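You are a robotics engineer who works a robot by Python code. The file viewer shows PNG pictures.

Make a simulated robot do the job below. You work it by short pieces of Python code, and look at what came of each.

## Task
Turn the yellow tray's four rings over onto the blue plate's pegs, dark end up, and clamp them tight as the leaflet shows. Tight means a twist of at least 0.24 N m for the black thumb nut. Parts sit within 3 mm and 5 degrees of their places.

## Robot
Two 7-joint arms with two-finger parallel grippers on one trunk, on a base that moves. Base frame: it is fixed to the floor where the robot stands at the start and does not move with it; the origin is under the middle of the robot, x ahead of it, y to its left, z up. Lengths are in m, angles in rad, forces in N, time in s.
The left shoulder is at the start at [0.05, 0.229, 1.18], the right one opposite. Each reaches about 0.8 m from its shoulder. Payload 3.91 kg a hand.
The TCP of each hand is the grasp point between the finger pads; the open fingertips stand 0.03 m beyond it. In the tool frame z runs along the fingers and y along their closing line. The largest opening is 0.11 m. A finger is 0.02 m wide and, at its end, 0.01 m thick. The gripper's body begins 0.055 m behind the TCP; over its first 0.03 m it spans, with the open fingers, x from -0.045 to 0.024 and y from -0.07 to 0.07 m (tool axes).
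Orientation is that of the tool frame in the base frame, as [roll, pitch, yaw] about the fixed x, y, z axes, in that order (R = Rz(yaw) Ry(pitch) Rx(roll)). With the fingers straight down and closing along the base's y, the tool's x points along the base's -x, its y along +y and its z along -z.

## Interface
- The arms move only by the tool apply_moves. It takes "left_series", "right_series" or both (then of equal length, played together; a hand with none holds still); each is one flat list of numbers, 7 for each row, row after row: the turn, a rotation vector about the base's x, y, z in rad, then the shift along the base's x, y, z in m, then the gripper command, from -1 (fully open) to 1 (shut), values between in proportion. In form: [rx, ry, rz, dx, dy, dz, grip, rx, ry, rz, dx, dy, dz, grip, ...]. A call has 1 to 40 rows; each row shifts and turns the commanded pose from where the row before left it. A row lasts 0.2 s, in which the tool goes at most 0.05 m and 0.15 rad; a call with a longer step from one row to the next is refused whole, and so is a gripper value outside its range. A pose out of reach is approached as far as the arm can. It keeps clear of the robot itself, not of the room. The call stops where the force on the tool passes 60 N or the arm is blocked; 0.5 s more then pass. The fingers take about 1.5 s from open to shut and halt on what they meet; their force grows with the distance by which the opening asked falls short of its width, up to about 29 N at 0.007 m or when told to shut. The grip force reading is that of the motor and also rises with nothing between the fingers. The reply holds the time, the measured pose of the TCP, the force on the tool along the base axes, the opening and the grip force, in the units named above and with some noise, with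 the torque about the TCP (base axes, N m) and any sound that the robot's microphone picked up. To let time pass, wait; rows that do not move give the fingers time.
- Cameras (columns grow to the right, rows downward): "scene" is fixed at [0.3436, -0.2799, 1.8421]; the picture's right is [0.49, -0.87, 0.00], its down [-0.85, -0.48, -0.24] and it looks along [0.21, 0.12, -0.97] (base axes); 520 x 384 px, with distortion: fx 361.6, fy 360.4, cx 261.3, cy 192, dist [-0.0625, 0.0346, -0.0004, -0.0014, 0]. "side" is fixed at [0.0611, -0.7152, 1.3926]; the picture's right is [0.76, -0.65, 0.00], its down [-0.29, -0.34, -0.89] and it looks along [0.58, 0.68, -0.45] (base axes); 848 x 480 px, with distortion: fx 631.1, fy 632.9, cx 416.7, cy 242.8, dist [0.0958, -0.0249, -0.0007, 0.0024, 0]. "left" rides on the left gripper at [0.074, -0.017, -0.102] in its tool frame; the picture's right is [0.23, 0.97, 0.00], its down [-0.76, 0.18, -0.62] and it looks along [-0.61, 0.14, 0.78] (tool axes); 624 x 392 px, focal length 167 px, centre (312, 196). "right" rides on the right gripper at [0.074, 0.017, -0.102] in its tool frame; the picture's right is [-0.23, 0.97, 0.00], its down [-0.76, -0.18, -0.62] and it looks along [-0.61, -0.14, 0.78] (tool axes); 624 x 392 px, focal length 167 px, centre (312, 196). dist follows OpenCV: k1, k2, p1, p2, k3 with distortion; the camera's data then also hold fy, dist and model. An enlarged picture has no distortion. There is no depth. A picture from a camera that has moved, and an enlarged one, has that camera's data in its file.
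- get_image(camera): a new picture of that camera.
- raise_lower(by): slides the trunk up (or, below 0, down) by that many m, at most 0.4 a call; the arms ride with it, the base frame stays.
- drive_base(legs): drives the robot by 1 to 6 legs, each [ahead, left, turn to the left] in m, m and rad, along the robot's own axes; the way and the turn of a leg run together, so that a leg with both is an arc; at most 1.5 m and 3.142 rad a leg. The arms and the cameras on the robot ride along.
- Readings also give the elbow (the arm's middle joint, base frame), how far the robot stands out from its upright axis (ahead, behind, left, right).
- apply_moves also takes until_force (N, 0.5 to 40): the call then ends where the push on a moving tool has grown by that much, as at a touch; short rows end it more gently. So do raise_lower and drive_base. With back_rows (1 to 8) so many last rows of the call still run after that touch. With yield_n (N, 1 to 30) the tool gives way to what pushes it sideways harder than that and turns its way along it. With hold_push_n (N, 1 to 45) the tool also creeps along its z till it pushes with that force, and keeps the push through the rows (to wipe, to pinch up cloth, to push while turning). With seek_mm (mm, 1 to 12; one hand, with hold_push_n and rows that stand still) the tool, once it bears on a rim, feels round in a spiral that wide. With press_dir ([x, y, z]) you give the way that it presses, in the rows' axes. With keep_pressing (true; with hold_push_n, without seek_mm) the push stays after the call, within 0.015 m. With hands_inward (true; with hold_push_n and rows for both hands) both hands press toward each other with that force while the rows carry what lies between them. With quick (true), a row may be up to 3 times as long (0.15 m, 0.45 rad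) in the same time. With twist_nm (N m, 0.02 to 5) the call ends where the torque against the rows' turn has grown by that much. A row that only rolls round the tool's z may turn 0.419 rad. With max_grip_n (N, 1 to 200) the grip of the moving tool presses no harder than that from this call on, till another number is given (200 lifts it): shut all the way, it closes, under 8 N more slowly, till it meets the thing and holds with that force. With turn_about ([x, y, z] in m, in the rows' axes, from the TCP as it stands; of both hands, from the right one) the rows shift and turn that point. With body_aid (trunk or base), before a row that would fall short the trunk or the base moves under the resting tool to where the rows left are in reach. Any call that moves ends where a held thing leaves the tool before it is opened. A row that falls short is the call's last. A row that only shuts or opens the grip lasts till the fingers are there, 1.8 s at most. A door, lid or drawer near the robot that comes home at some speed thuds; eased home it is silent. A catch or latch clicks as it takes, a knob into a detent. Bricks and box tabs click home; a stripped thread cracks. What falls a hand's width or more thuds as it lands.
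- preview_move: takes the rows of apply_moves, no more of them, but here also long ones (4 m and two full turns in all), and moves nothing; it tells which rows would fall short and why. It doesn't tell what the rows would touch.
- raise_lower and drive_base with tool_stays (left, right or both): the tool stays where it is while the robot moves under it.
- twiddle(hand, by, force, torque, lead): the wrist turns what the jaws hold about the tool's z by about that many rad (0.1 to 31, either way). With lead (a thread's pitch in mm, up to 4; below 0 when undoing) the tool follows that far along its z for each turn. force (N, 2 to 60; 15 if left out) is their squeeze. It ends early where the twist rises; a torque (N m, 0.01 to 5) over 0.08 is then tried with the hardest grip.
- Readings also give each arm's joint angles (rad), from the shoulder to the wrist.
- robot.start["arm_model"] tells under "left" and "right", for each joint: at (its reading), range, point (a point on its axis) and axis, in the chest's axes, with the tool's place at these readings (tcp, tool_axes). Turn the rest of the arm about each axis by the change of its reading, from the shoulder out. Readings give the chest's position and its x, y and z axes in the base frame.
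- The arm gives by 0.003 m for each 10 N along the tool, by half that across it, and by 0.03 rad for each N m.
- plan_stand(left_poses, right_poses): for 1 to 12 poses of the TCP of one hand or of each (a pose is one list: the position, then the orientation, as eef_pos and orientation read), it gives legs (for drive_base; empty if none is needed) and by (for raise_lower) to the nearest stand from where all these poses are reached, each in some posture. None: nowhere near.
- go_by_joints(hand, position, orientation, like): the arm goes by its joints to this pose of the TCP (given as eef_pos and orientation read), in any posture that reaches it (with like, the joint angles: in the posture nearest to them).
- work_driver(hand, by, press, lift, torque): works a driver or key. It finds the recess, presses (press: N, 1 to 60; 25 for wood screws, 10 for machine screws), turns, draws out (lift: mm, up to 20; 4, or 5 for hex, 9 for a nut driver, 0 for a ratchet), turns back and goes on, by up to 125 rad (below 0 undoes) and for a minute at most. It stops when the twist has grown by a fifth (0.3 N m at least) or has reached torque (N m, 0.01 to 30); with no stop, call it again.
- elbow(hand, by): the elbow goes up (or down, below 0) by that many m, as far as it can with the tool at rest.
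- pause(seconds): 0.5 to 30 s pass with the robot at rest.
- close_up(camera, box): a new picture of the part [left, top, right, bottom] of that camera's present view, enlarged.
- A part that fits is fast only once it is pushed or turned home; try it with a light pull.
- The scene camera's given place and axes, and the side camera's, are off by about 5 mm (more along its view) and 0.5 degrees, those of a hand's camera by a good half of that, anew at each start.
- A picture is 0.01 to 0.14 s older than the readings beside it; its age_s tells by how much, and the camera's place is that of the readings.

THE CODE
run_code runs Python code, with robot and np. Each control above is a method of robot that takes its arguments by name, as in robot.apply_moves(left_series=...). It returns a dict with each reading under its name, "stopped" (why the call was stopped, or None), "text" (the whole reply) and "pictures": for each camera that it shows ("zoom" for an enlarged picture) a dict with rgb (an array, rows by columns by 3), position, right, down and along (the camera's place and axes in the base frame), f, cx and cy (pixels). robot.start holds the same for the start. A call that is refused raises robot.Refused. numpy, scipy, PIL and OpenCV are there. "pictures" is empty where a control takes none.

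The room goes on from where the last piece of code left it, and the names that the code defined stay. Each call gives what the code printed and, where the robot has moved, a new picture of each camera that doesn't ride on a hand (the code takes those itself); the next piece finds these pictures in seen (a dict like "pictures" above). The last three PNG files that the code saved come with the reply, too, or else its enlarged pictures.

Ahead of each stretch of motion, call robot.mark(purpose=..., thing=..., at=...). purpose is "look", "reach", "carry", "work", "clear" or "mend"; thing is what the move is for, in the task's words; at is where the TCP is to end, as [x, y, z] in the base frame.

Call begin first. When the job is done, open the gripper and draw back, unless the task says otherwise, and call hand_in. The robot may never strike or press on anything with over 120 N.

Request:
begin()

```text
The code runs in /workdir/runs/start0.
time_s: 0.0
left_eef_pos: [0.4618, 0.051, 1.1855]
left_orientation: [-3.141, 0.001, -3.14]
left_contact_force: [0.8, -0.8, 0.5]
left_moment: [-0.03, -0.02, 0.0]
left_opening: 0.1103
left_grip_force: 0.1
left_joint angles: [1.99, 0.326, -1.534, 1.419, -1.197, 1.792, -1.997]
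left_elbow: [0.3238, 0.3081, 1.302]
right_eef_pos: [0.3366, -0.3427, 1.2195]
right_orientation: [-3.14, -0.002, -3.141]
right_contact_force: [-0.1, -0.7, -0.1]
right_moment: [0.04, 0.0, 0.01]
right_opening: 0.1103
right_grip_force: 0.1
right_joint angles: [-0.037, 2.161, 0.454, 1.915, -0.876, 1.695, -2.602]
right_elbow: [0.0766, -0.4769, 1.3614]
trunk travel left (down, up): [-0.4, 0.103]
robot x, y, heading: [-0.0018, -0.0008, -0.001]
stands out: [0.506, 0.295, 0.37, 0.556]
chest position: [-0.0005, -0.0017, 1.1798]
chest axes: [[1.0, 0.0, 0.0], [0.0, 1.0, 0.0], [0.0, 0.0, 1.0]]
at 0 s; pictures: scene, side
```

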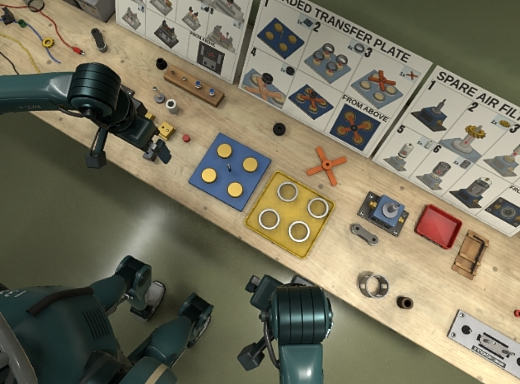

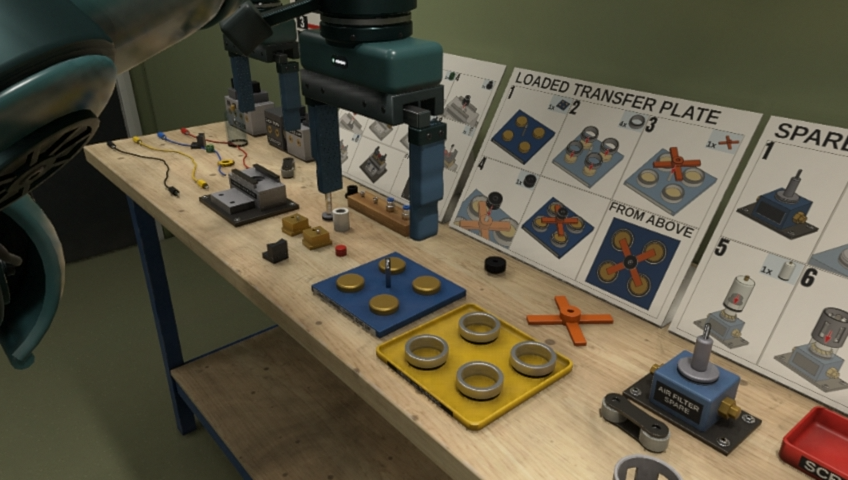

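```python
from PIL import Image
import cv2
print(robot.start.keys())
def sv(p,name):
    Image.fromarray(np.asarray(p['rgb']).astype(np.uint8)).save(name)
r=robot.close_up(camera='side',box=[440,60,760,330]); sv(r['pictures']['zoom'],'a.png')
r=robot.close_up(camera='scene',box=[235,0,435,160]); sv(r['pictures']['zoom'],'b.png')
r=robot.close_up(camera='side',box=[300,230,630,440]); sv(r['pictures']['zoom'],'c.png')
print(r['text']); print({k:v for k,v in r['pictures']['zoom'].items() if k!='rgb'})
print(robot.start['arm_model'])
```

```text
dict_keys(['stopped', 'text', 'time_s', 'left_eef_pos', 'left_orientation', 'left_contact_force', 'left_moment', 'left_opening', 'left_grip_force', 'left_joint angles', 'left_elbow', 'right_eef_pos', 'right_orientation', 'right_contact_force', 'right_moment', 'right_opening', 'right_grip_force', 'right_joint angles', 'right_elbow', 'trunk travel left (down, up)', 'robot x, y, heading', 'stands out', 'chest position', 'chest axes', 'pictures', 'arm_model'])
2.32 times; it has an f, cx and cy of its own
{'position': array([ 0.0611, -0.7152,  1.3926]), 'right': array([ 0.7569, -0.6535,  0.    ]), 'down': array([-0.2929, -0.3393, -0.8939]), 'along': array([ 0.5842,  0.6766, -0.4483]), 'f': 1464.7, 'cx': 314.7, 'cy': 29.5, 'age_s': 0.03}
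{'left': {'at': [1.98968, 0.32568, -1.53397, 1.41983, -1.19712, 1.79158, -1.99631], 'range': [[-1.15192, 2.96706], [-0.40143, 2.56563], [-2.56563, 2.56563], [0.03491, 2.51327], [-2.86234, 2.86234], [-2.00713, 2.00713], [-3.00197, 3.00197]], 'point': [[0.05, 0.1646, 0.0], [0.05, 0.229, 0.0], [0.1305, 0.2587, 0.0358], [0.3239, 0.3092, 0.1227], [0.3789, 0.2332, 0.1509], [0.4614, 0.052, 0.1958], [0.4614, 0.052, 0.1408]], 'axis': [[0.0, -1.0, 0.0], [-0.4067, 0.0, 0.9136], [-0.8656, -0.3199, -0.3853], [0.4172, -0.0348, -0.9082], [-0.4041, 0.8879, -0.2197], [0.9101, 0.4143, 0.0002], [-0.0005, 0.0005, 1.0]], 'slides': [False, False, False, False, False, False, False], 'tcp': [0.4615, 0.0519, 0.0058], 'tool_axes': [[-1.0, -0.0016, -0.0005], [-0.0016, 1.0, -0.0005], [0.0005, -0.0005, -1.0]]}, 'right': {'at': [-0.03683, 2.15984, 0.45396, 1.9148, -0.87685, 1.69559, -2.60316], 'range': [[-1.15192, 2.96706], [-0.40143, 2.56563], [-2.56563, 2.56563], [0.03491, 2.51327], [-2.86234, 2.86234], [-2.00713, 2.00713], [-3.00197, 3.00197]], 'point': [[0.05, -0.1646, 0.0], [0.05, -0.229, 0.0], [0.0519, -0.3063, 0.0516], [0.0746, -0.4819, 0.1787], [0.1628, -0.4469, 0.2034], [0.3365, -0.3429, 0.2288], [0.3365, -0.3429, 0.1738]], 'axis': [[0.0, -1.0, 0.0], [-0.9993, 0.0, 0.0368], [0.0204, -0.8314, 0.5552], [-0.4108, 0.4993, 0.7628], [0.8512, 0.5098, 0.1246], [-0.5139, 0.8579, 0.0002], [0.0001, 0.0003, -1.0]], 'slides': [False, False, False, False, False, False, False], 'tcp': [0.3365, -0.3429, 0.0388], 'tool_axes': [[-1.0, -0.0012, -0.0001], [-0.0012, 1.0, 0.0003], [0.0001, 0.0003, -1.0]]}}
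at 0 s; pictures: a.png, b.png, c.png
```

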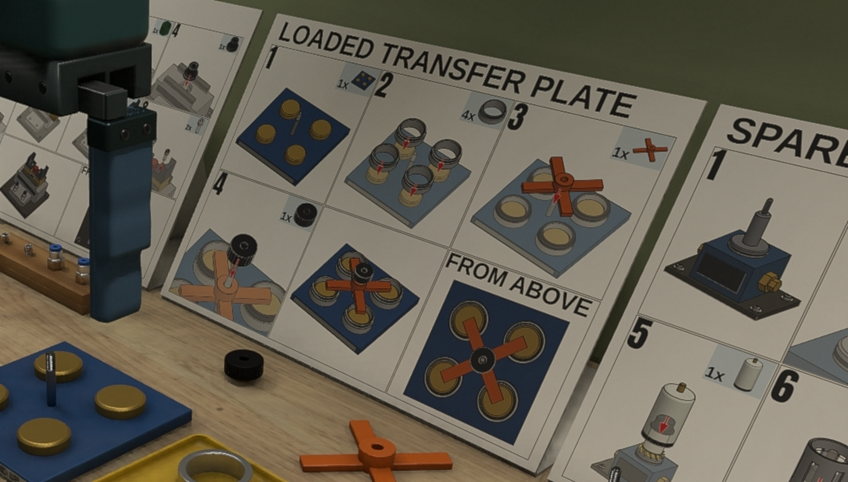

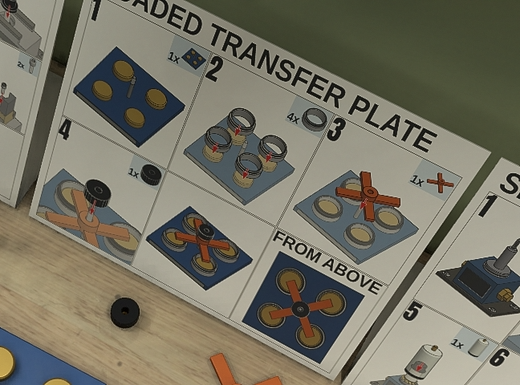

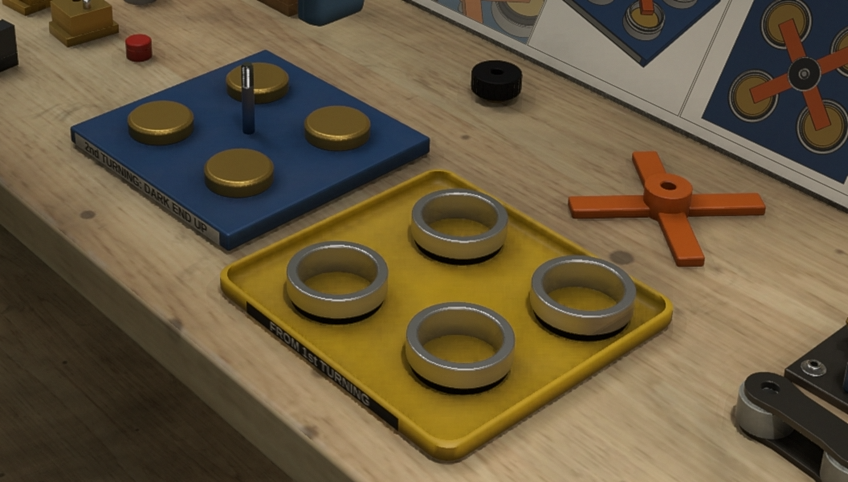

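```python
r=robot.close_up(camera='side',box=[550,95,730,215]); sv(r['pictures']['zoom'],'a.png')
r=robot.close_up(camera='side',box=[450,170,600,270]); sv(r['pictures']['zoom'],'b.png')
r=robot.close_up(camera='side',box=[560,190,720,320]); sv(r['pictures']['zoom'],'c.png')
```

```text
at 0 s; pictures: a.png, b.png, c.png
```

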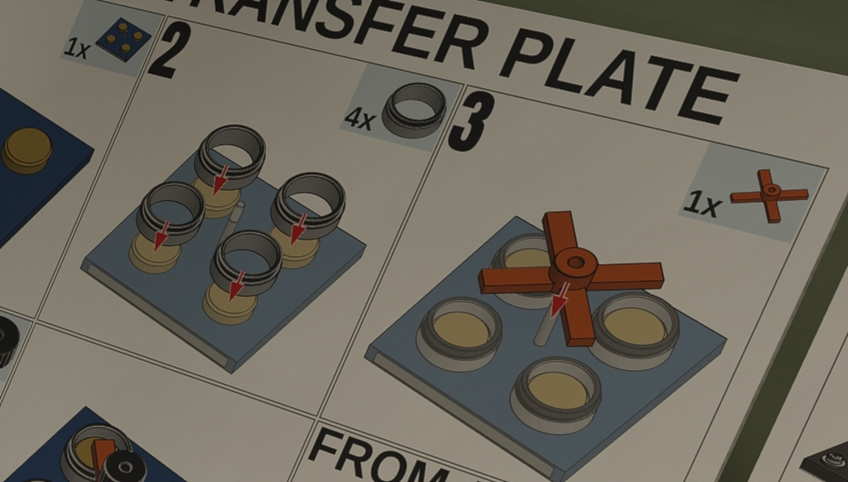

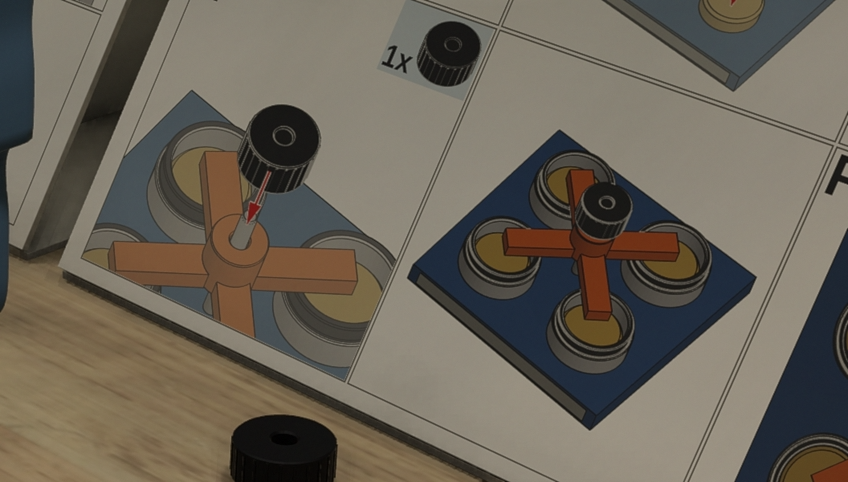

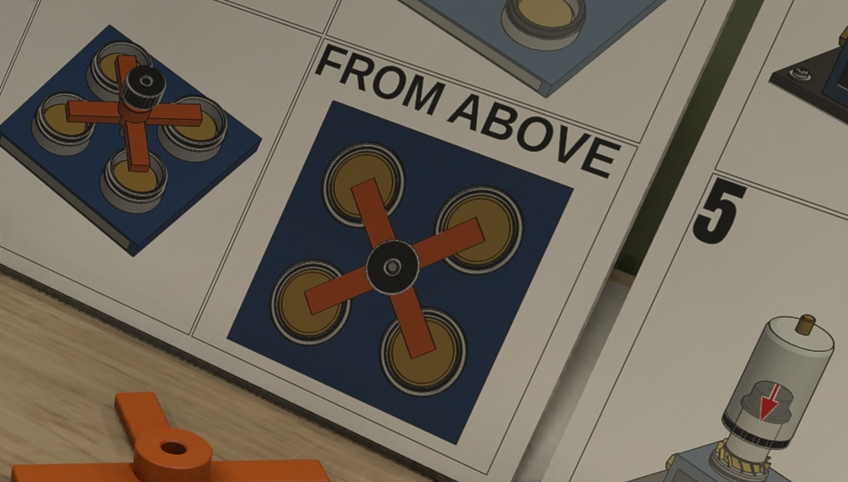

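```python
Z={}
r=robot.close_up(camera='scene',box=[180,115,370,265]); Z['sc_all']=r['pictures']['zoom']; sv(r['pictures']['zoom'],'a.png')
r=robot.close_up(camera='side',box=[305,240,475,345]); Z['sd_plate']=r['pictures']['zoom'];sv(r['pictures']['zoom'],'b.png')
r=robot.close_up(camera='side',box=[385,295,575,415]); Z['sd_tray']=r['pictures']['zoom'];sv(r['pictures']['zoom'],'c.png')
for k in Z: print(k,Z[k]['rgb'].shape,{a:b for a,b in Z[k].items() if a!='rgb'})
```

```text
sc_all (385, 520, 3) {'position': array([ 0.3436, -0.2799,  1.8421]), 'right': array([ 0.4902, -0.8716,  0.    ]), 'down': array([-0.846 , -0.4758, -0.2405]), 'along': array([ 0.2097,  0.1179, -0.9706]), 'f': 917.2, 'cx': 224.4, 'cy': 197.5, 'age_s': 0.046}
sd_plate (482, 848, 3) {'position': array([ 0.0611, -0.7152,  1.3926]), 'right': array([ 0.7569, -0.6535,  0.    ]), 'down': array([-0.2929, -0.3393, -0.8939]), 'along': array([ 0.5842,  0.6766, -0.4483]), 'f': 2910.5, 'cx': 546.8, 'cy': 12.8, 'age_s': 0.03}
sd_tray (482, 848, 3) {'position': array([ 0.0611, -0.7152,  1.3926]), 'right': array([ 0.7569, -0.6535,  0.    ]), 'down': array([-0.2929, -0.3393, -0.8939]), 'along': array([ 0.5842,  0.6766, -0.4483]), 'f': 2556.0, 'cx': 170.1, 'cy': -209.4, 'age_s': 0.03}
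at 0 s; pictures: a.png, b.png, c.png
```

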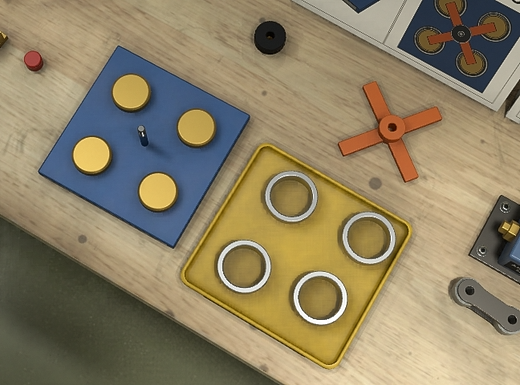

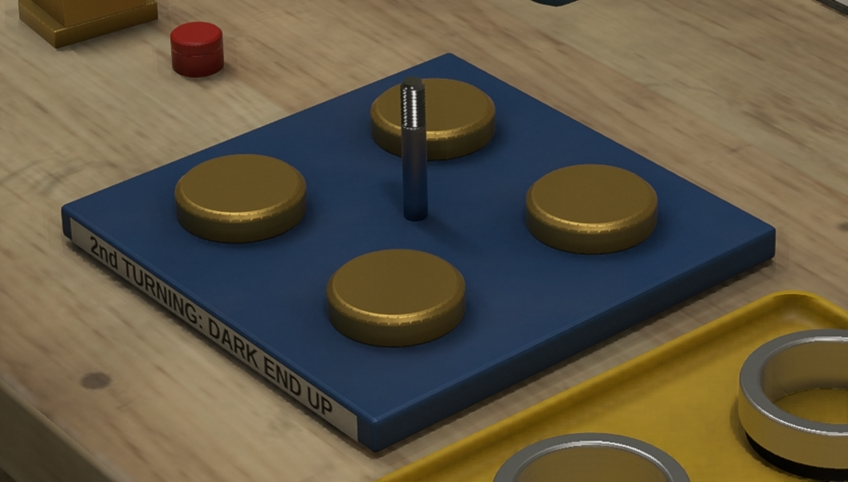

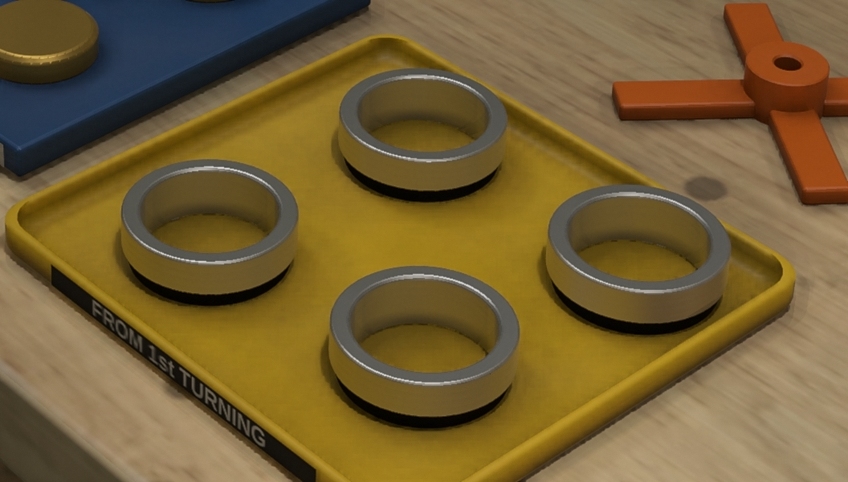

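```python
def ray(p,u,v):
    d=np.array(p['along'])+np.array(p['right'])*(u-p['cx'])/p['f']+np.array(p['down'])*(v-p['cy'])/p['f']
    return np.array(p['position']),d/np.linalg.norm(d)
def proj(p,X):
    X=np.atleast_2d(X)-np.array(p['position'])
    z=X@np.array(p['along'])
    return np.stack([p['cx']+p['f']*(X@np.array(p['right']))/z,p['cy']+p['f']*(X@np.array(p['down']))/z],-1)
def onz(p,u,v,z):
    o,d=ray(p,u,v); return o+d*(z-o[2])/d[2]
def tri(*obs):
    A=np.zeros((3,3));b=np.zeros(3);rs=[]
    for p,u,v in obs:
        o,d=ray(p,u,v);M=np.eye(3)-np.outer(d,d);A+=M;b+=M@o;rs.append((o,M))
    X=np.linalg.solve(A,b)
    return X,[float(np.linalg.norm(M@(X-o))) for o,M in rs]
def zoom(cam,box,key=None,name=None,scale=1):
    p=robot.close_up(camera=cam,box=box)['pictures']['zoom']
    if key: Z[key]=p
    if name:
        im=Image.fromarray(np.asarray(p['rgb']).astype(np.uint8))
        if scale!=1: im=im.resize((int(im.width*scale),int(im.height*scale)),Image.BICUBIC)
        im.save(name)
    return p
zoom('scene',[180,128,285,215],'sc_plate','a.png',2)
zoom('scene',[238,165,345,262],'sc_tray','b.png',2)
zoom('scene',[262,112,362,192],'sc_cross','c.png',2)
for k in Z: print(k,Z[k]['rgb'].shape,{a:b for a,b in Z[k].items() if a in('f','cx','cy')})
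```

```text
sc_all (385, 520, 3) {'f': 917.2, 'cx': 224.4, 'cy': 197.5}
sd_plate (482, 848, 3) {'f': 2910.5, 'cx': 546.8, 'cy': 12.8}
sd_tray (482, 848, 3) {'f': 2556.0, 'cx': 170.1, 'cy': -209.4}
sc_plate (385, 520, 3) {'f': 1589.3, 'cx': 387.1, 'cy': 283.3}
sc_tray (385, 520, 3) {'f': 1423.6, 'cx': 139.9, 'cy': 106.9}
sc_cross (385, 520, 3) {'f': 1722.4, 'cx': 16.4, 'cy': 385.1}
at 0 s; pictures: a.png, b.png, c.png
```

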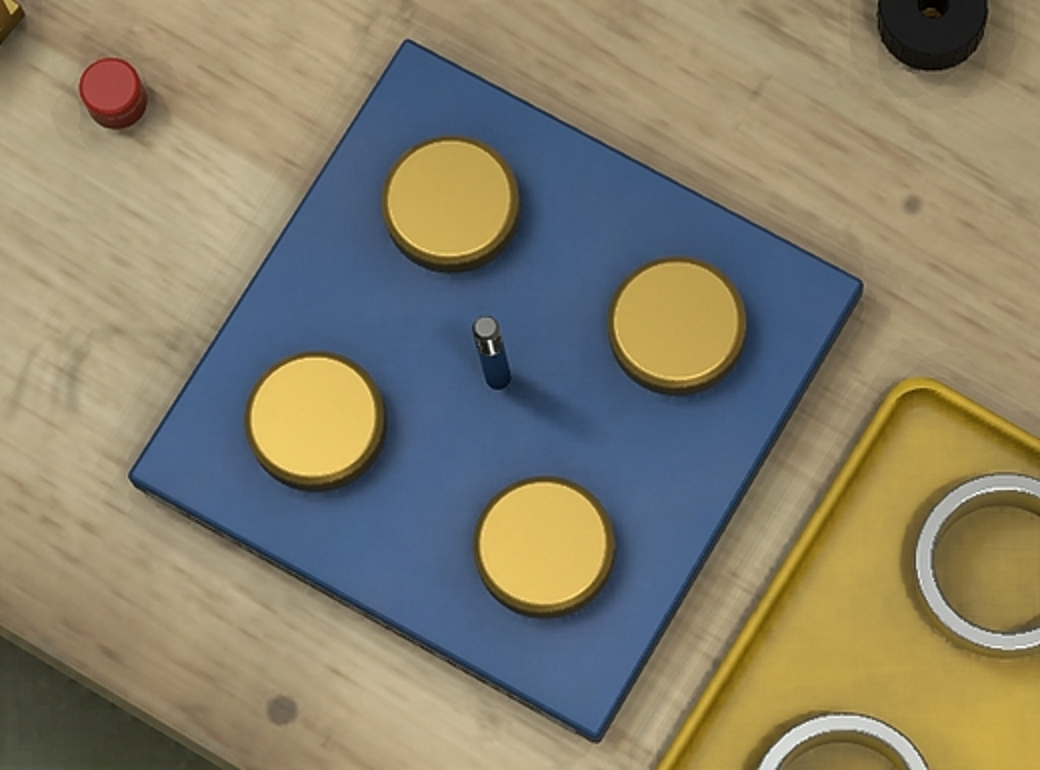

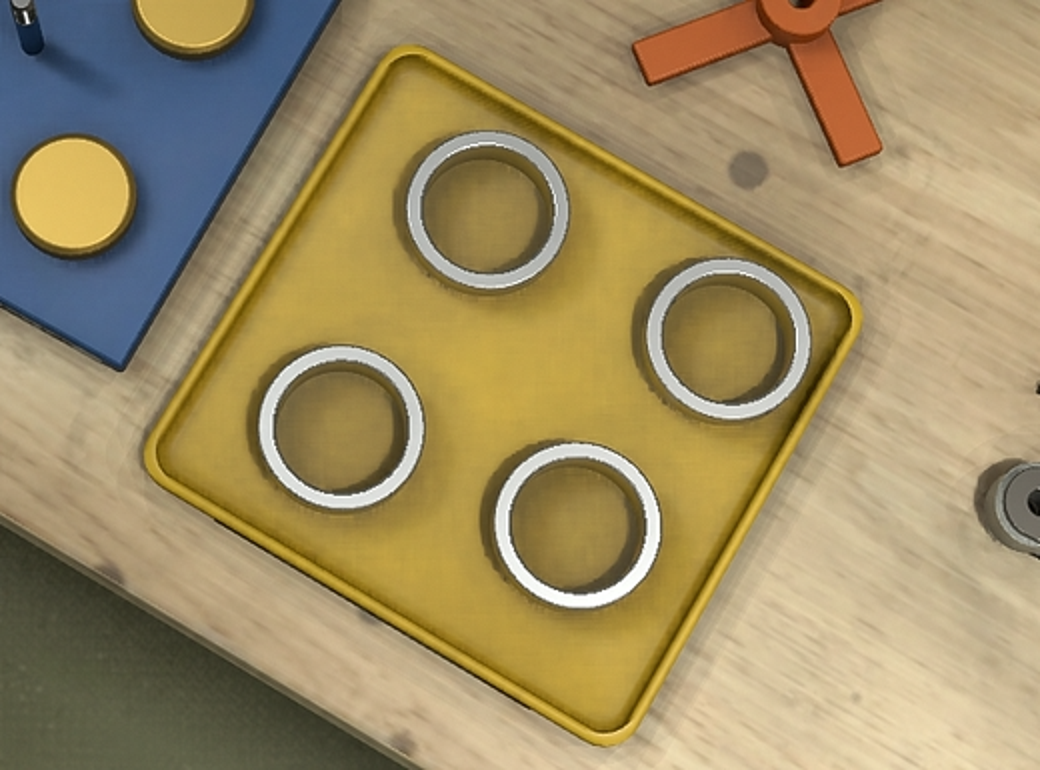

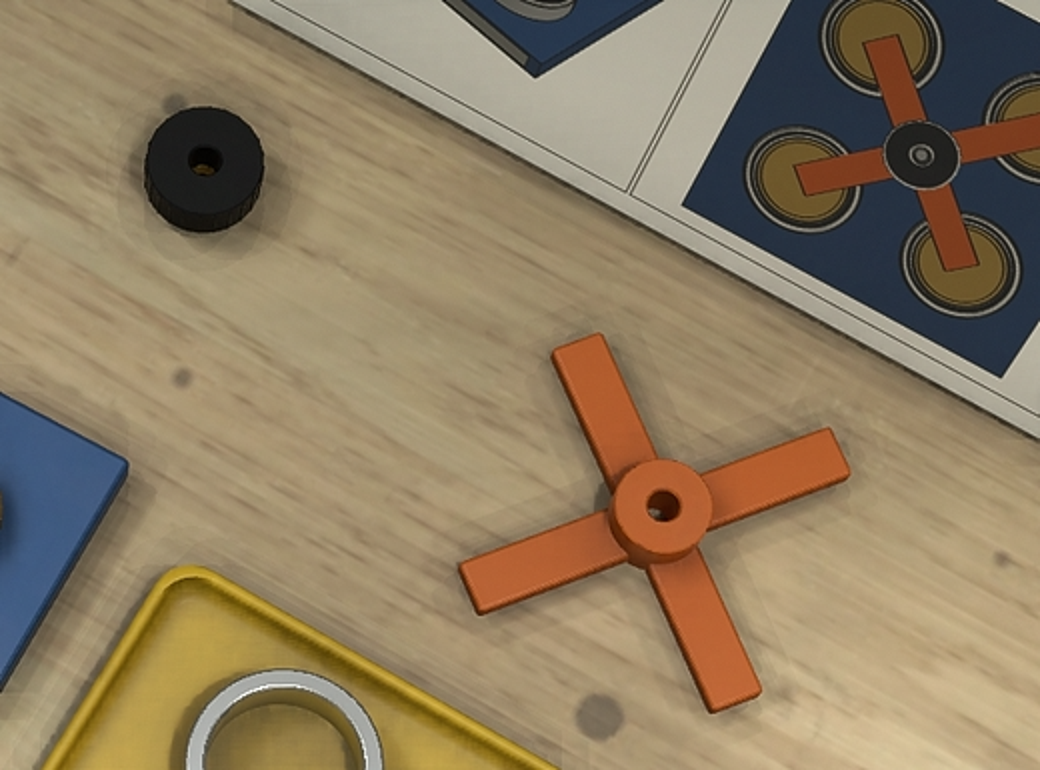

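```python
np.set_printoptions(precision=4,suppress=True,linewidth=160)
zoom('side',[470,245,625,355],'sd_cross','a.png')
def h(u): return (u+.5)/2-.5
P,S=Z['sc_plate'],Z['sd_plate']
pts={'pegFL':((451,198),(433,108)),'pegFR':((678,321),(592,193)),'pegNL':((316,416),(240,183)),'pegNR':((545,542),(396,282)),
'stud':((486,327),(413,83)),'cFL':((408,41),(450,53)),'cFR':((862,283),(774,229)),'cNL':((130,477),(63,207)),'cNR':((598,736),(376,421))}
M={}
for k,(a,b) in pts.items():
    M[k],e=tri((P,h(a[0]),h(a[1])),(S,*b)); print(k,M[k],np.round(e,4))
P,S=Z['sc_tray'],Z['sd_tray']
pts={'rFL':((488,209),(424,114)),'rFR':((729,338),(638,238)),'rNL':((342,427),(210,210)),'rNR':((578,525),(425,324))}
for k,(a,b) in pts.items():
    M[k],e=tri((P,h(a[0]),h(a[1])),(S,*b)); print(k,M[k],np.round(e,4))
print({k:v for k,v in Z['sd_cross'].items() if k!='rgb'})
```

```text
pegFL [ 0.6    -0.0253  0.9173] [0.0041 0.0041]
pegFR [ 0.5994 -0.1071  0.9199] [0.0046 0.0046]
pegNL [ 0.5194 -0.0257  0.9184] [0.0039 0.0039]
pegNR [ 0.5198 -0.1064  0.9185] [0.0045 0.0045]
stud [ 0.5599 -0.0659  0.9573] [0.0043 0.0043]
cFL [0.6409 0.0159 0.9084] [0.004 0.004]
cFR [ 0.6411 -0.1486  0.9088] [0.0046 0.0046]
cNL [0.4775 0.0169 0.9066] [0.0043 0.0043]
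cNR [ 0.4782 -0.1487  0.908 ] [0.0049 0.0049]
rFL [ 0.5833 -0.2308  0.9171] [0.0054 0.0054]
rFR [ 0.5835 -0.3215  0.9176] [0.0055 0.0055]
rNL [ 0.4949 -0.2237  0.9166] [0.0053 0.0053]
rNR [ 0.5045 -0.307   0.9169] [0.0058 0.0058]
{'position': array([ 0.0611, -0.7152,  1.3926]), 'right': array([ 0.7569, -0.6535,  0.    ]), 'down': array([-0.2929, -0.3393, -0.8939]), 'along': array([ 0.5842,  0.6766, -0.4483]), 'f': 2783.2, 'cx': -146.7, 'cy': -9.9, 'age_s': 0.03}
at 0 s; pictures: a.png
```

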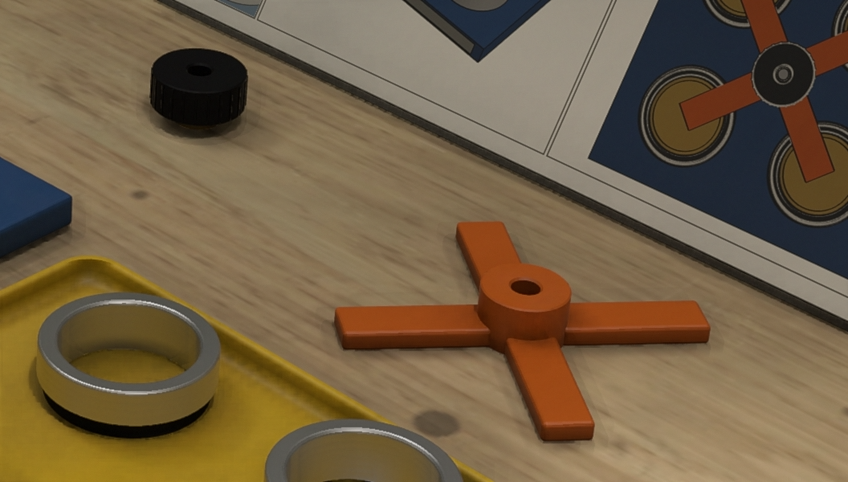

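```python
P,S=Z['sc_cross'],Z['sd_cross']
pts={'nut':((205,159),(200,70)),'cross':((662,505),(525,287))}
for k,(a,b) in pts.items():
    M[k],e=tri((P,h(a[0]),h(a[1])),(S,*b)); print(k,M[k],np.round(e,4))
def shot(cam,key=None,name=None,scale=1):
    p=robot.get_image(camera=cam)['pictures'][cam]
    if key: Z[key]=p
    if name:
        im=Image.fromarray(np.asarray(p['rgb']).astype(np.uint8))
        if scale!=1: im=im.resize((int(im.width*scale),int(im.height*scale)),Image.BICUBIC)
        im.save(name)
    return p
for c,n in (('left','a.png'),('right','b.png')):
    p=shot(c,c+'0',n,2); print({k:v for k,v in p.items() if k!='rgb'})
```

```text
nut [ 0.7309 -0.1241  0.9157] [0.0045 0.0045]
cross [ 0.7027 -0.2881  0.9145] [0.0054 0.0054]
{'position': array([0.3876, 0.0359, 1.2903]), 'right': array([-0.2288,  0.9735,  0.0006]), 'down': array([0.7615, 0.1786, 0.623 ]), 'along': array([ 0.6064,  0.143 , -0.7822]), 'f': 167.2, 'cx': 312.0, 'cy': 196.0, 'age_s': 0.037}
{'position': array([ 0.2624, -0.3266,  1.3212]), 'right': array([0.2269, 0.9739, 0.0001]), 'down': array([ 0.7614, -0.1775,  0.6236]), 'along': array([ 0.6073, -0.1413, -0.7818]), 'f': 167.2, 'cx': 312.0, 'cy': 196.0, 'age_s': 0.038}
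at 0 s; pictures: a.png, b.png
```

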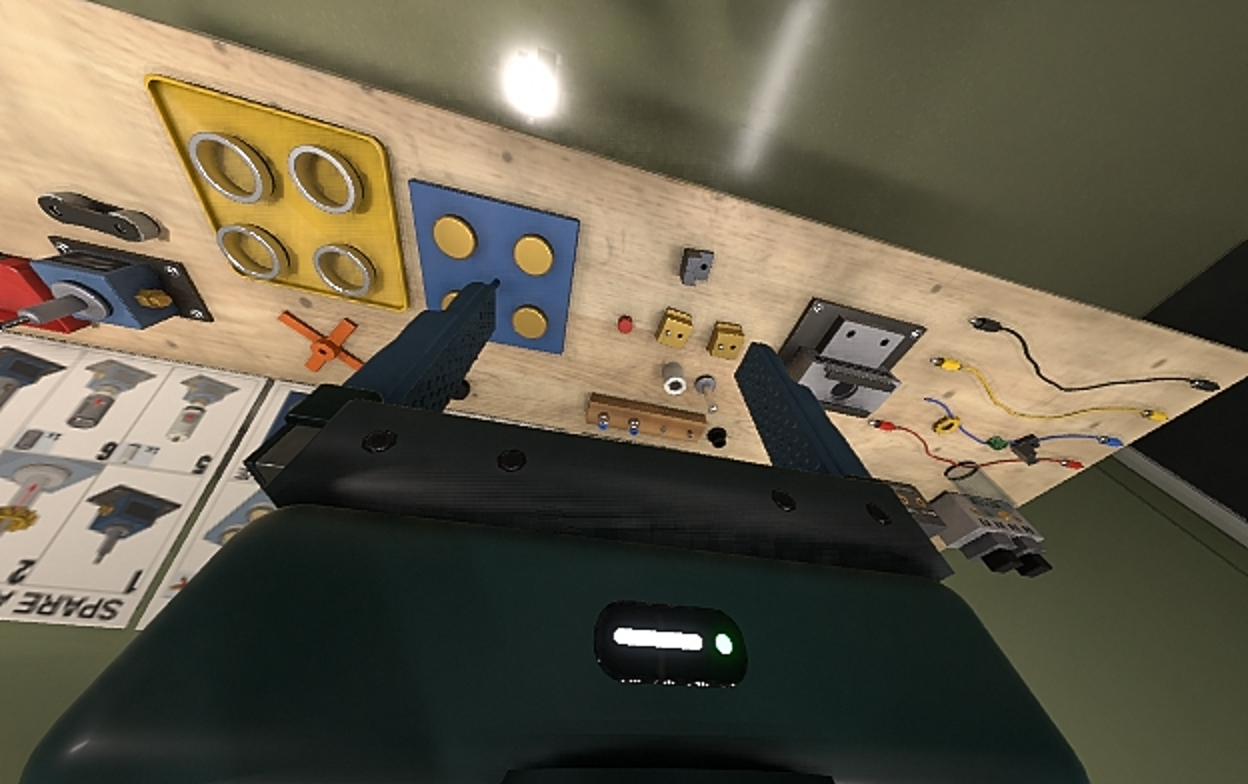

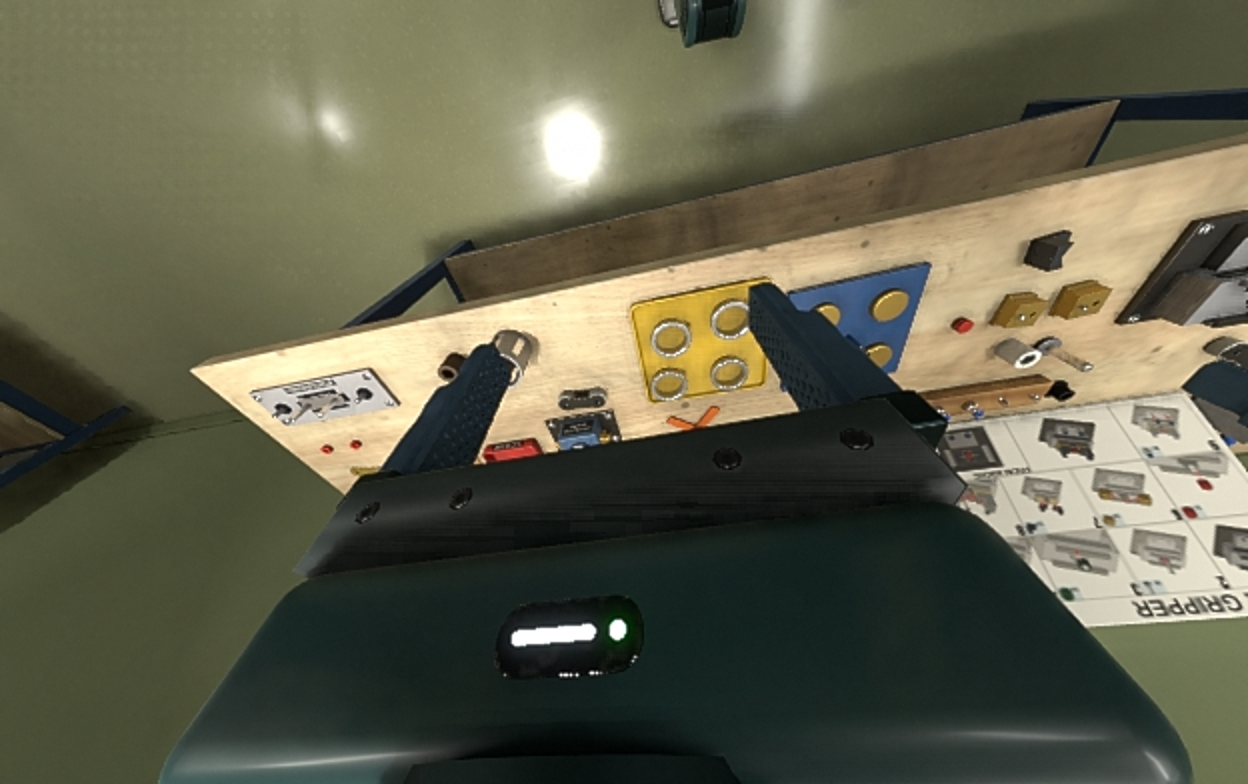

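```python
zoom('left',[65,30,215,165],'l_tray','a.png',1.5)
zoom('left',[195,80,325,185],'l_plate','b.png',1.5)
zoom('right',[305,120,495,220],'r_all','c.png',1.5)
for k in ['l_tray','l_plate','r_all']: print(k,Z[k]['rgb'].shape,{a:b for a,b in Z[k].items() if a!='rgb'})
```

```text
l_tray (392, 624, 3) {'position': array([0.3876, 0.0359, 1.2903]), 'right': array([-0.2288,  0.9735,  0.0006]), 'down': array([0.7615, 0.1786, 0.623 ]), 'along': array([ 0.6064,  0.143 , -0.7822]), 'f': 485.5, 'cx': 811.4, 'cy': 482.0, 'age_s': 0.037}
l_plate (392, 624, 3) {'position': array([0.3876, 0.0359, 1.2903]), 'right': array([-0.2288,  0.9735,  0.0006]), 'down': array([0.7615, 0.1786, 0.623 ]), 'along': array([ 0.6064,  0.143 , -0.7822]), 'f': 624.3, 'cx': 506.1, 'cy': 433.1, 'age_s': 0.037}
r_all (392, 624, 3) {'position': array([ 0.2624, -0.3266,  1.3212]), 'right': array([0.2269, 0.9739, 0.0001]), 'down': array([ 0.7614, -0.1775,  0.6236]), 'along': array([ 0.6073, -0.1413, -0.7818]), 'f': 549.2, 'cx': 23.0, 'cy': 281.4, 'age_s': 0.038}
at 0 s; pictures: a.png, b.png, c.png
```

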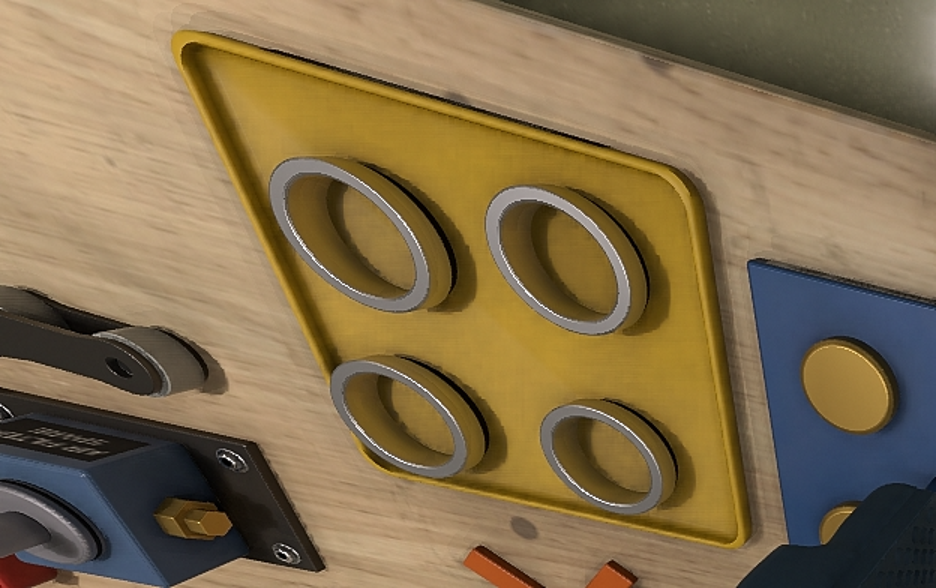

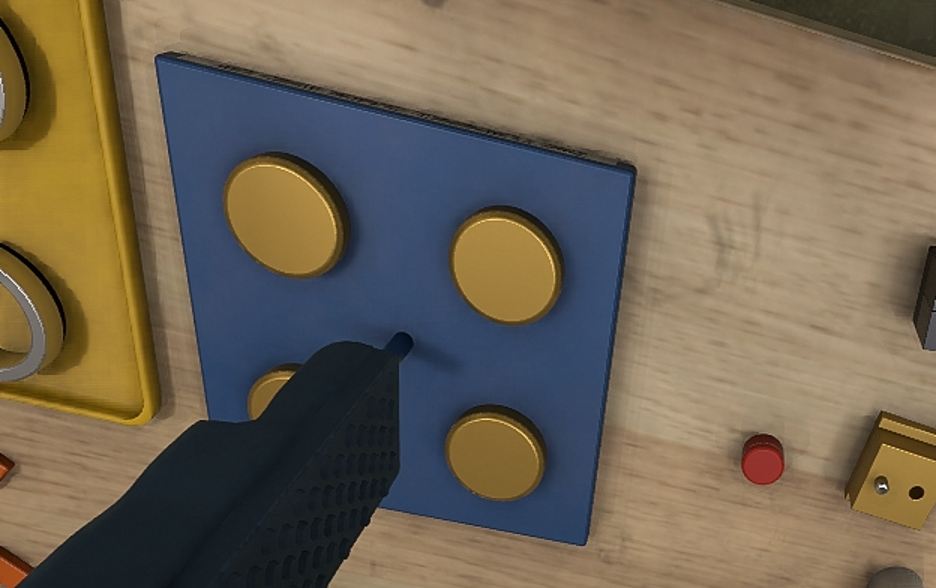

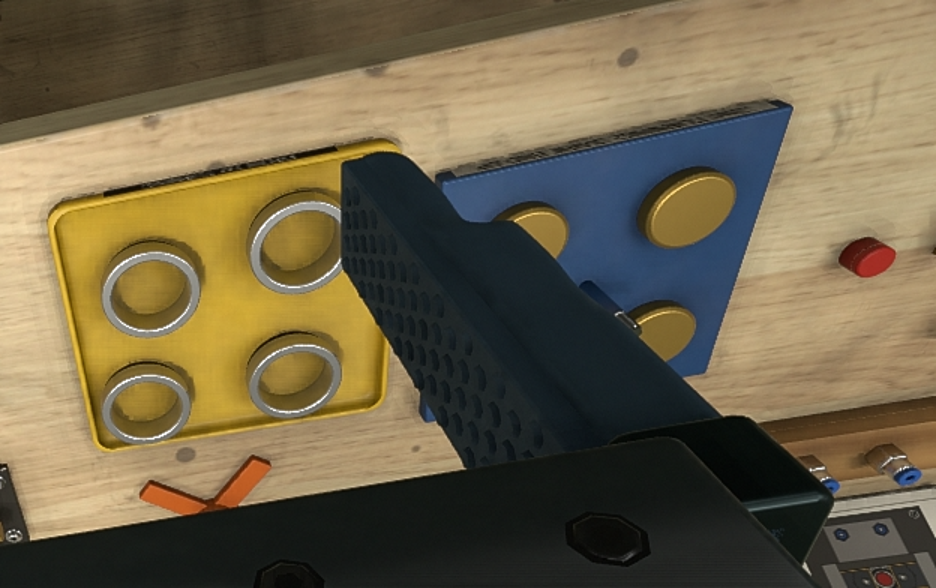

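```python
from scipy.spatial.transform import Rotation as Rot
from scipy.optimize import least_squares
def s15(u): return (u+.5)/1.5-.5
def ringfit(p,c,r0=0.0243,band=0.008,dbg=None):
    # top face of a ring: unsaturated pixels, back-projected on the plane through c
    im=np.asarray(p['rgb']).astype(float); H,W,_=im.shape
    u,v=np.meshgrid(np.arange(W),np.arange(H))
    d=np.array(p['along'])+np.array(p['right'])*((u-p['cx'])/p['f'])[...,None]+np.array(p['down'])*((v-p['cy'])/p['f'])[...,None]
    o=np.array(p['position']); X=o+d*((c[2]-o[2])/d[...,2])[...,None]
    mx=im.max(-1); mn=im.min(-1); m=((mx-mn)/(mx+1)<0.22)&(mx>70)
    c=np.array(c,float)
    for b in (band,0.006,0.0045):
        r=np.linalg.norm(X[...,:2]-c[:2],axis=-1); sel=m&(abs(r-r0)<b)
        Q=X[sel][:,:2]
        s=least_squares(lambda t:np.linalg.norm(Q-t[:2],axis=1)-t[2],[c[0],c[1],r0])
        c[:2]=s.x[:2]
    r=np.linalg.norm(Q-c[:2],axis=1)
    return c,s.x[2],np.percentile(r,[2,98])
OBS=[]
init={'l_tray':{'rNR':(348,234),'rNL':(560,260),'rFR':(398,417),'rFL':(601,458)},
      'r_all':{'rNR':(150,293),'rFR':(147,410),'rFL':(293,380),'rNL':(301,248)}}
for key in ['sc_tray','sd_tray','l_tray','r_all']:
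    p=Z[key]
    for k in ['rNR','rNL','rFR','rFL']:
        if key in init: c=onz(p,s15(init[key][k][0]),s15(init[key][k][1]),0.917)
        else:
            uv={'rFL':((488,209),(424,114)),'rFR':((729,338),(638,238)),'rNL':((342,427),(210,210)),'rNR':((578,525),(425,324))}[k]
            c=onz(p,h(uv[0][0]),h(uv[0][1]),0.917) if key=='sc_tray' else onz(p,*uv[1],0.917)
        c,r,pr=ringfit(p,c); print(key,k,c,round(r,4),pr)
        if not(key=='r_all' and k=='rNL'): OBS.append((key,k,*proj(p,c)[0]))
def add(key,d,f=lambda u:u):
    for k,(u,v) in d.items(): OBS.append((key,k,f(u),f(v)))
add('sc_plate',{'pegFL':(451,198),'pegFR':(678,321),'pegNL':(316,416),'pegNR':(545,542),'stud':(486,327),'cFL':(408,41),'cFR':(862,283),'cNL':(130,477),'cNR':(598,736),'kA':(282,710),'kC':(912,204),'red':(110,87)},h)
add('sd_plate',{'pegFL':(433,108),'pegFR':(592,193),'pegNL':(240,183),'pegNR':(396,282),'stud':(413,83),'cFL':(450,53),'cFR':(774,229),'cNL':(63,207),'cNR':(376,421),'kA':(95,381),'red':(197,35)})
add('sc_tray',{'kB':(747,169)},h); add('sd_tray',{'kB':(706,187)})
add('sc_cross',{'nut':(205,159),'cross':(662,505)},h); add('sd_cross',{'nut':(200,70),'cross':(525,287),'kC':(140,194)})
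add('l_tray',{'kB':(523,527)},s15)
add('l_plate',{'pegNR':(282,219),'pegNL':(505,270),'pegFL':(494,457),'cNR':(156,58),'cNL':(636,171),'cFL':(586,545),'red':(762,465)},s15)
add('r_all',{'kA':(628,57),'kB':(186,454),'kC':(416,449),'red':(872,262),'cNL':(792,107),'cFL':(706,374),'pegNL':(690,209)},s15)
CAM={'sc':'scene','sd':'side','l':'left','r':'right'}
def camof(key): return CAM[key.split('_')[0]]
def corr(p,t):
    B=np.stack([p['right'],p['down'],p['along']],1).astype(float)
    B2=B@Rot.from_rotvec(t[3:6]).as_matrix()
    q=dict(p); q['position']=np.array(p['position'])+B@t[:3]; q['right'],q['down'],q['along']=B2.T
    return q
SIG={'scene':[.004,.004,.007]+[.006]*3,'side':[.004,.004,.007]+[.006]*3,'left':[.002,.002,.003]+[.004]*3,'right':[.002,.002,.003]+[.004]*3}
def BA(OBS,groups,verbose=True):
    names=sorted({o[1] for o in OBS}); cams=list(SIG)
    X0=[tri(*[(Z[o[0]],o[2],o[3]) for o in OBS if o[1]==n])[0] for n in names]
    def un(x): return {c:x[6*i:6*i+6] for i,c in enumerate(cams)},{n:x[24+3*i:27+3*i] for i,n in enumerate(names)}
    def res(x):
        T,X=un(x); r=[]; PC={k:corr(Z[k],T[camof(k)]) for k in {o[0] for o in OBS}}
        for key,n,u,v in OBS: r+=list((proj(PC[key],X[n])[0]-[u,v])/1.0)
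        for c in cams: r+=list(T[c]/np.array(SIG[c]))
        for g in groups:
            z=np.array([X[n][2] for n in g]); r+=list((z-z.mean())/0.0002)
        return np.array(r)
    s=least_squares(res,np.r_[np.zeros(24),np.ravel(X0)],loss='soft_l1',x_scale=0.001)
    T,X=un(s.x); sd=np.sqrt(np.diag(np.linalg.inv(s.jac.T@s.jac))); Ts,Xs=un(sd)
    if verbose:
        for c in cams: print(c,T[c],Ts[c])
        for n in names: print(n,X[n],Xs[n])
        rr=s.fun[:2*len(OBS)].reshape(-1,2); print('rms',rr.std(),[(o[0],o[1],np.round(r,1)) for o,r in zip(OBS,rr) if abs(r).max()>1.5])
    return T,X
G=[['rNR','rNL','rFR','rFL'],['pegFL','pegFR','pegNL','pegNR'],['cFL','cFR','cNL','cNR'],['kA','kB','kC']]
T,X=BA(OBS,G)
```

```text
sc_tray rNR [ 0.5002 -0.303   0.917 ] 0.0247 [0.0222 0.027 ]
sc_tray rNL [ 0.4906 -0.2201  0.917 ] 0.0247 [0.0222 0.0271]
sc_tray rFR [ 0.5795 -0.3175  0.917 ] 0.0247 [0.0222 0.0271]
sc_tray rFL [ 0.5791 -0.2271  0.917 ] 0.0247 [0.0222 0.027 ]
sd_tray rNR [ 0.5093 -0.3101  0.917 ] 0.0247 [0.0221 0.0272]
sd_tray rNL [ 0.4987 -0.2271  0.917 ] 0.0247 [0.0221 0.0271]
sd_tray rFR [ 0.5895 -0.3239  0.917 ] 0.0248 [0.0221 0.0273]
sd_tray rFL [ 0.588  -0.2332  0.917 ] 0.0247 [0.0221 0.0271]
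l_tray rNR [ 0.5034 -0.3172  0.917 ] 0.0249 [0.0225 0.0272]
l_tray rNL [ 0.4932 -0.2336  0.917 ] 0.0249 [0.0226 0.0272]
l_tray rFR [ 0.5838 -0.3311  0.917 ] 0.0249 [0.0225 0.0272]
l_tray rFL [ 0.5827 -0.2397  0.917 ] 0.0249 [0.0225 0.0271]
r_all rNR [ 0.5025 -0.3161  0.917 ] 0.0247 [0.0224 0.0269]
r_all rNL [ 0.4925 -0.2332  0.917 ] 0.0246 [0.0222 0.0269]
r_all rFR [ 0.5822 -0.3304  0.917 ] 0.0247 [0.0224 0.0269]
r_all rFL [ 0.5812 -0.2397  0.917 ] 0.0247 [0.0224 0.0269]
scene [ 0.0026  0.0005 -0.0041 -0.0023  0.0057 -0.0074] [0.004  0.0033 0.0042 0.0037 0.0044 0.003 ]
side [-0.0023  0.0015 -0.0023  0.0014 -0.0008  0.0047] [0.0028 0.0028 0.0046 0.0021 0.0029 0.0021]
left [-0.0007 -0.0007  0.002  -0.0005 -0.0002  0.001 ] [0.002  0.0018 0.0027 0.0034 0.0031 0.0026]
right [ 0.0015  0.0008 -0.0018  0.0001  0.0048  0.0007] [0.0022 0.0018 0.0026 0.0031 0.0044 0.0026]
cFL [0.637  0.0099 0.9126] [0.0035 0.0024 0.004 ]
cFR [ 0.6376 -0.154   0.9126] [0.0034 0.0021 0.004 ]
cNL [0.4733 0.0088 0.9126] [0.0026 0.0023 0.004 ]
cNR [ 0.4751 -0.1551  0.9126] [0.0025 0.0019 0.0039]
cross [ 0.701  -0.2922  0.9164] [0.0038 0.0025 0.004 ]
kA [ 0.4358 -0.0665  0.8994] [0.0024 0.0021 0.0041]
kB [ 0.6425 -0.3056  0.8994] [0.0035 0.0024 0.0041]
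kC [ 0.6728 -0.1531  0.8994] [0.0037 0.0022 0.0041]
nut [ 0.7279 -0.1288  0.9186] [0.0041 0.0023 0.004 ]
pegFL [ 0.595  -0.0329  0.9232] [0.0032 0.0022 0.0039]
pegFR [ 0.5962 -0.1126  0.9234] [0.0032 0.0021 0.0039]
pegNL [ 0.5152 -0.0329  0.9234] [0.0028 0.0021 0.0039]
pegNR [ 0.5158 -0.1132  0.9233] [0.0027 0.002  0.0039]
rFL [ 0.5804 -0.2358  0.9205] [0.0031 0.0021 0.0039]
rFR [ 0.5815 -0.3262  0.9204] [0.0031 0.0024 0.0039]
rNL [ 0.492  -0.2295  0.9205] [0.0026 0.0021 0.0039]
rNR [ 0.5021 -0.3122  0.9205] [0.0027 0.0023 0.0039]
red [0.5771 0.0816 0.9127] [0.0032 0.0027 0.0041]
stud [ 0.5562 -0.0723  0.9615] [0.0029 0.0021 0.0037]
rms 0.47114474371548437 [('sd_plate', 'pegFL', array([-0.1, -1.6])), ('r_all', 'pegNL', array([0.7, 2.2]))]
at 0 s; pictures: none, as the robot has not moved
```

```python
zoom('side',[425,350,535,412],'sd_ring','a.png')
zoom('side',[445,238,545,295],'sd_nut','b.png')
def C(key): return corr(Z[key],T[camof(key)])
p=C('sc_tray')
for n,uv in {'FL':(405,45),'FR':(862,310),'NR':(612,745),'NL':(145,462)}.items(): print('tray',n,onz(p,h(uv[0]),h(uv[1]),0.909))
for uv in [(500,97),(800,262),(815,410),(665,675),(500,690),(250,540),(190,375),(340,120)]: print(onz(p,h(uv[0]),h(uv[1]),0.909))
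p=C('sc_cross')
for uv in [(551,353),(601,333),(830,428),(850,472),(761,690),(712,712),(480,612),(459,566)]: print('cross',onz(p,h(uv[0]),h(uv[1]),0.906))
for uv in [(612,505),(712,505),(645,505),(679,505)]: print('hub',onz(p,h(uv[0]),h(uv[1]),0.9164))
for uv in [(145,165),(264,165),(188,159),(222,159)]: print('nut',onz(p,h(uv[0]),h(uv[1]),0.9186))
for uv in [(235,3),(628,195),(1039,437)]: print('leaflet foot',onz(p,h(uv[0]),h(uv[1]),0.90))
p=C('sc_plate')
for uv in [(476,544),(615,544)]: print('peg',onz(p,h(uv[0]),h(uv[1]),0.921))
for uv in [(0,640),(235,769)]: print('edge',onz(p,h(uv[0]),h(uv[1]),0.90))
D=[np.pi,0,np.pi]
for L,R in [([[.595,-.033,.945]+D,[.596,-.113,.945]+D,[.515,-.113,.945]+D],[[.728,-.129,.93]+D,[.701,-.292,.93]+D,[.492,-.23,.93]+D,[.556,-.072,.97]+D])]:
    print(robot.plan_stand(left_poses=L,right_poses=R)['text'])
```

```text
tray FL [ 0.6202 -0.1825  0.909 ]
tray FR [ 0.6152 -0.3614  0.909 ]
tray NR [ 0.4462 -0.3561  0.909 ]
tray NL [ 0.451 -0.178  0.909]
[ 0.6201 -0.2198  0.909 ]
[ 0.6196 -0.3357  0.909 ]
[ 0.577  -0.3632  0.909 ]
[ 0.4747 -0.3606  0.909 ]
[ 0.4437 -0.3161  0.909 ]
[ 0.4458 -0.2211  0.909 ]
[ 0.4837 -0.1762  0.909 ]
[ 0.5857 -0.1763  0.909 ]
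cross [ 0.7303 -0.2432  0.906 ]
cross [ 0.743  -0.2529  0.906 ]
cross [ 0.7501 -0.3237  0.906 ]
cross [ 0.741  -0.3347  0.906 ]
cross [ 0.6702 -0.3418  0.906 ]
cross [ 0.6575 -0.3326  0.906 ]
cross [ 0.6509 -0.2619  0.906 ]
cross [ 0.66   -0.2503  0.906 ]
hub [ 0.6941 -0.2799  0.9164]
hub [ 0.7082 -0.3045  0.9164]
hub [ 0.6988 -0.288   0.9164]
hub [ 0.7036 -0.2964  0.9164]
nut [ 0.7178 -0.1147  0.9186]
nut [ 0.7349 -0.1446  0.9186]
nut [ 0.7256 -0.1246  0.9186]
nut [ 0.7305 -0.1331  0.9186]
leaflet foot [ 0.7842 -0.1092  0.9   ]
leaflet foot [ 0.788  -0.2397  0.9   ]
leaflet foot [ 0.7804 -0.378   0.9   ]
peg [ 0.5058 -0.0951  0.921 ]
peg [ 0.5265 -0.1313  0.921 ]
edge [0.4118 0.0192 0.9   ]
edge [ 0.4135 -0.0638  0.9   ]
legs: [[0.15, -0.15, 0.0], [0.0, 0.0, 0.262]]
by: 0.0
at 0 s; pictures: scene, side, a.png, b.png
```

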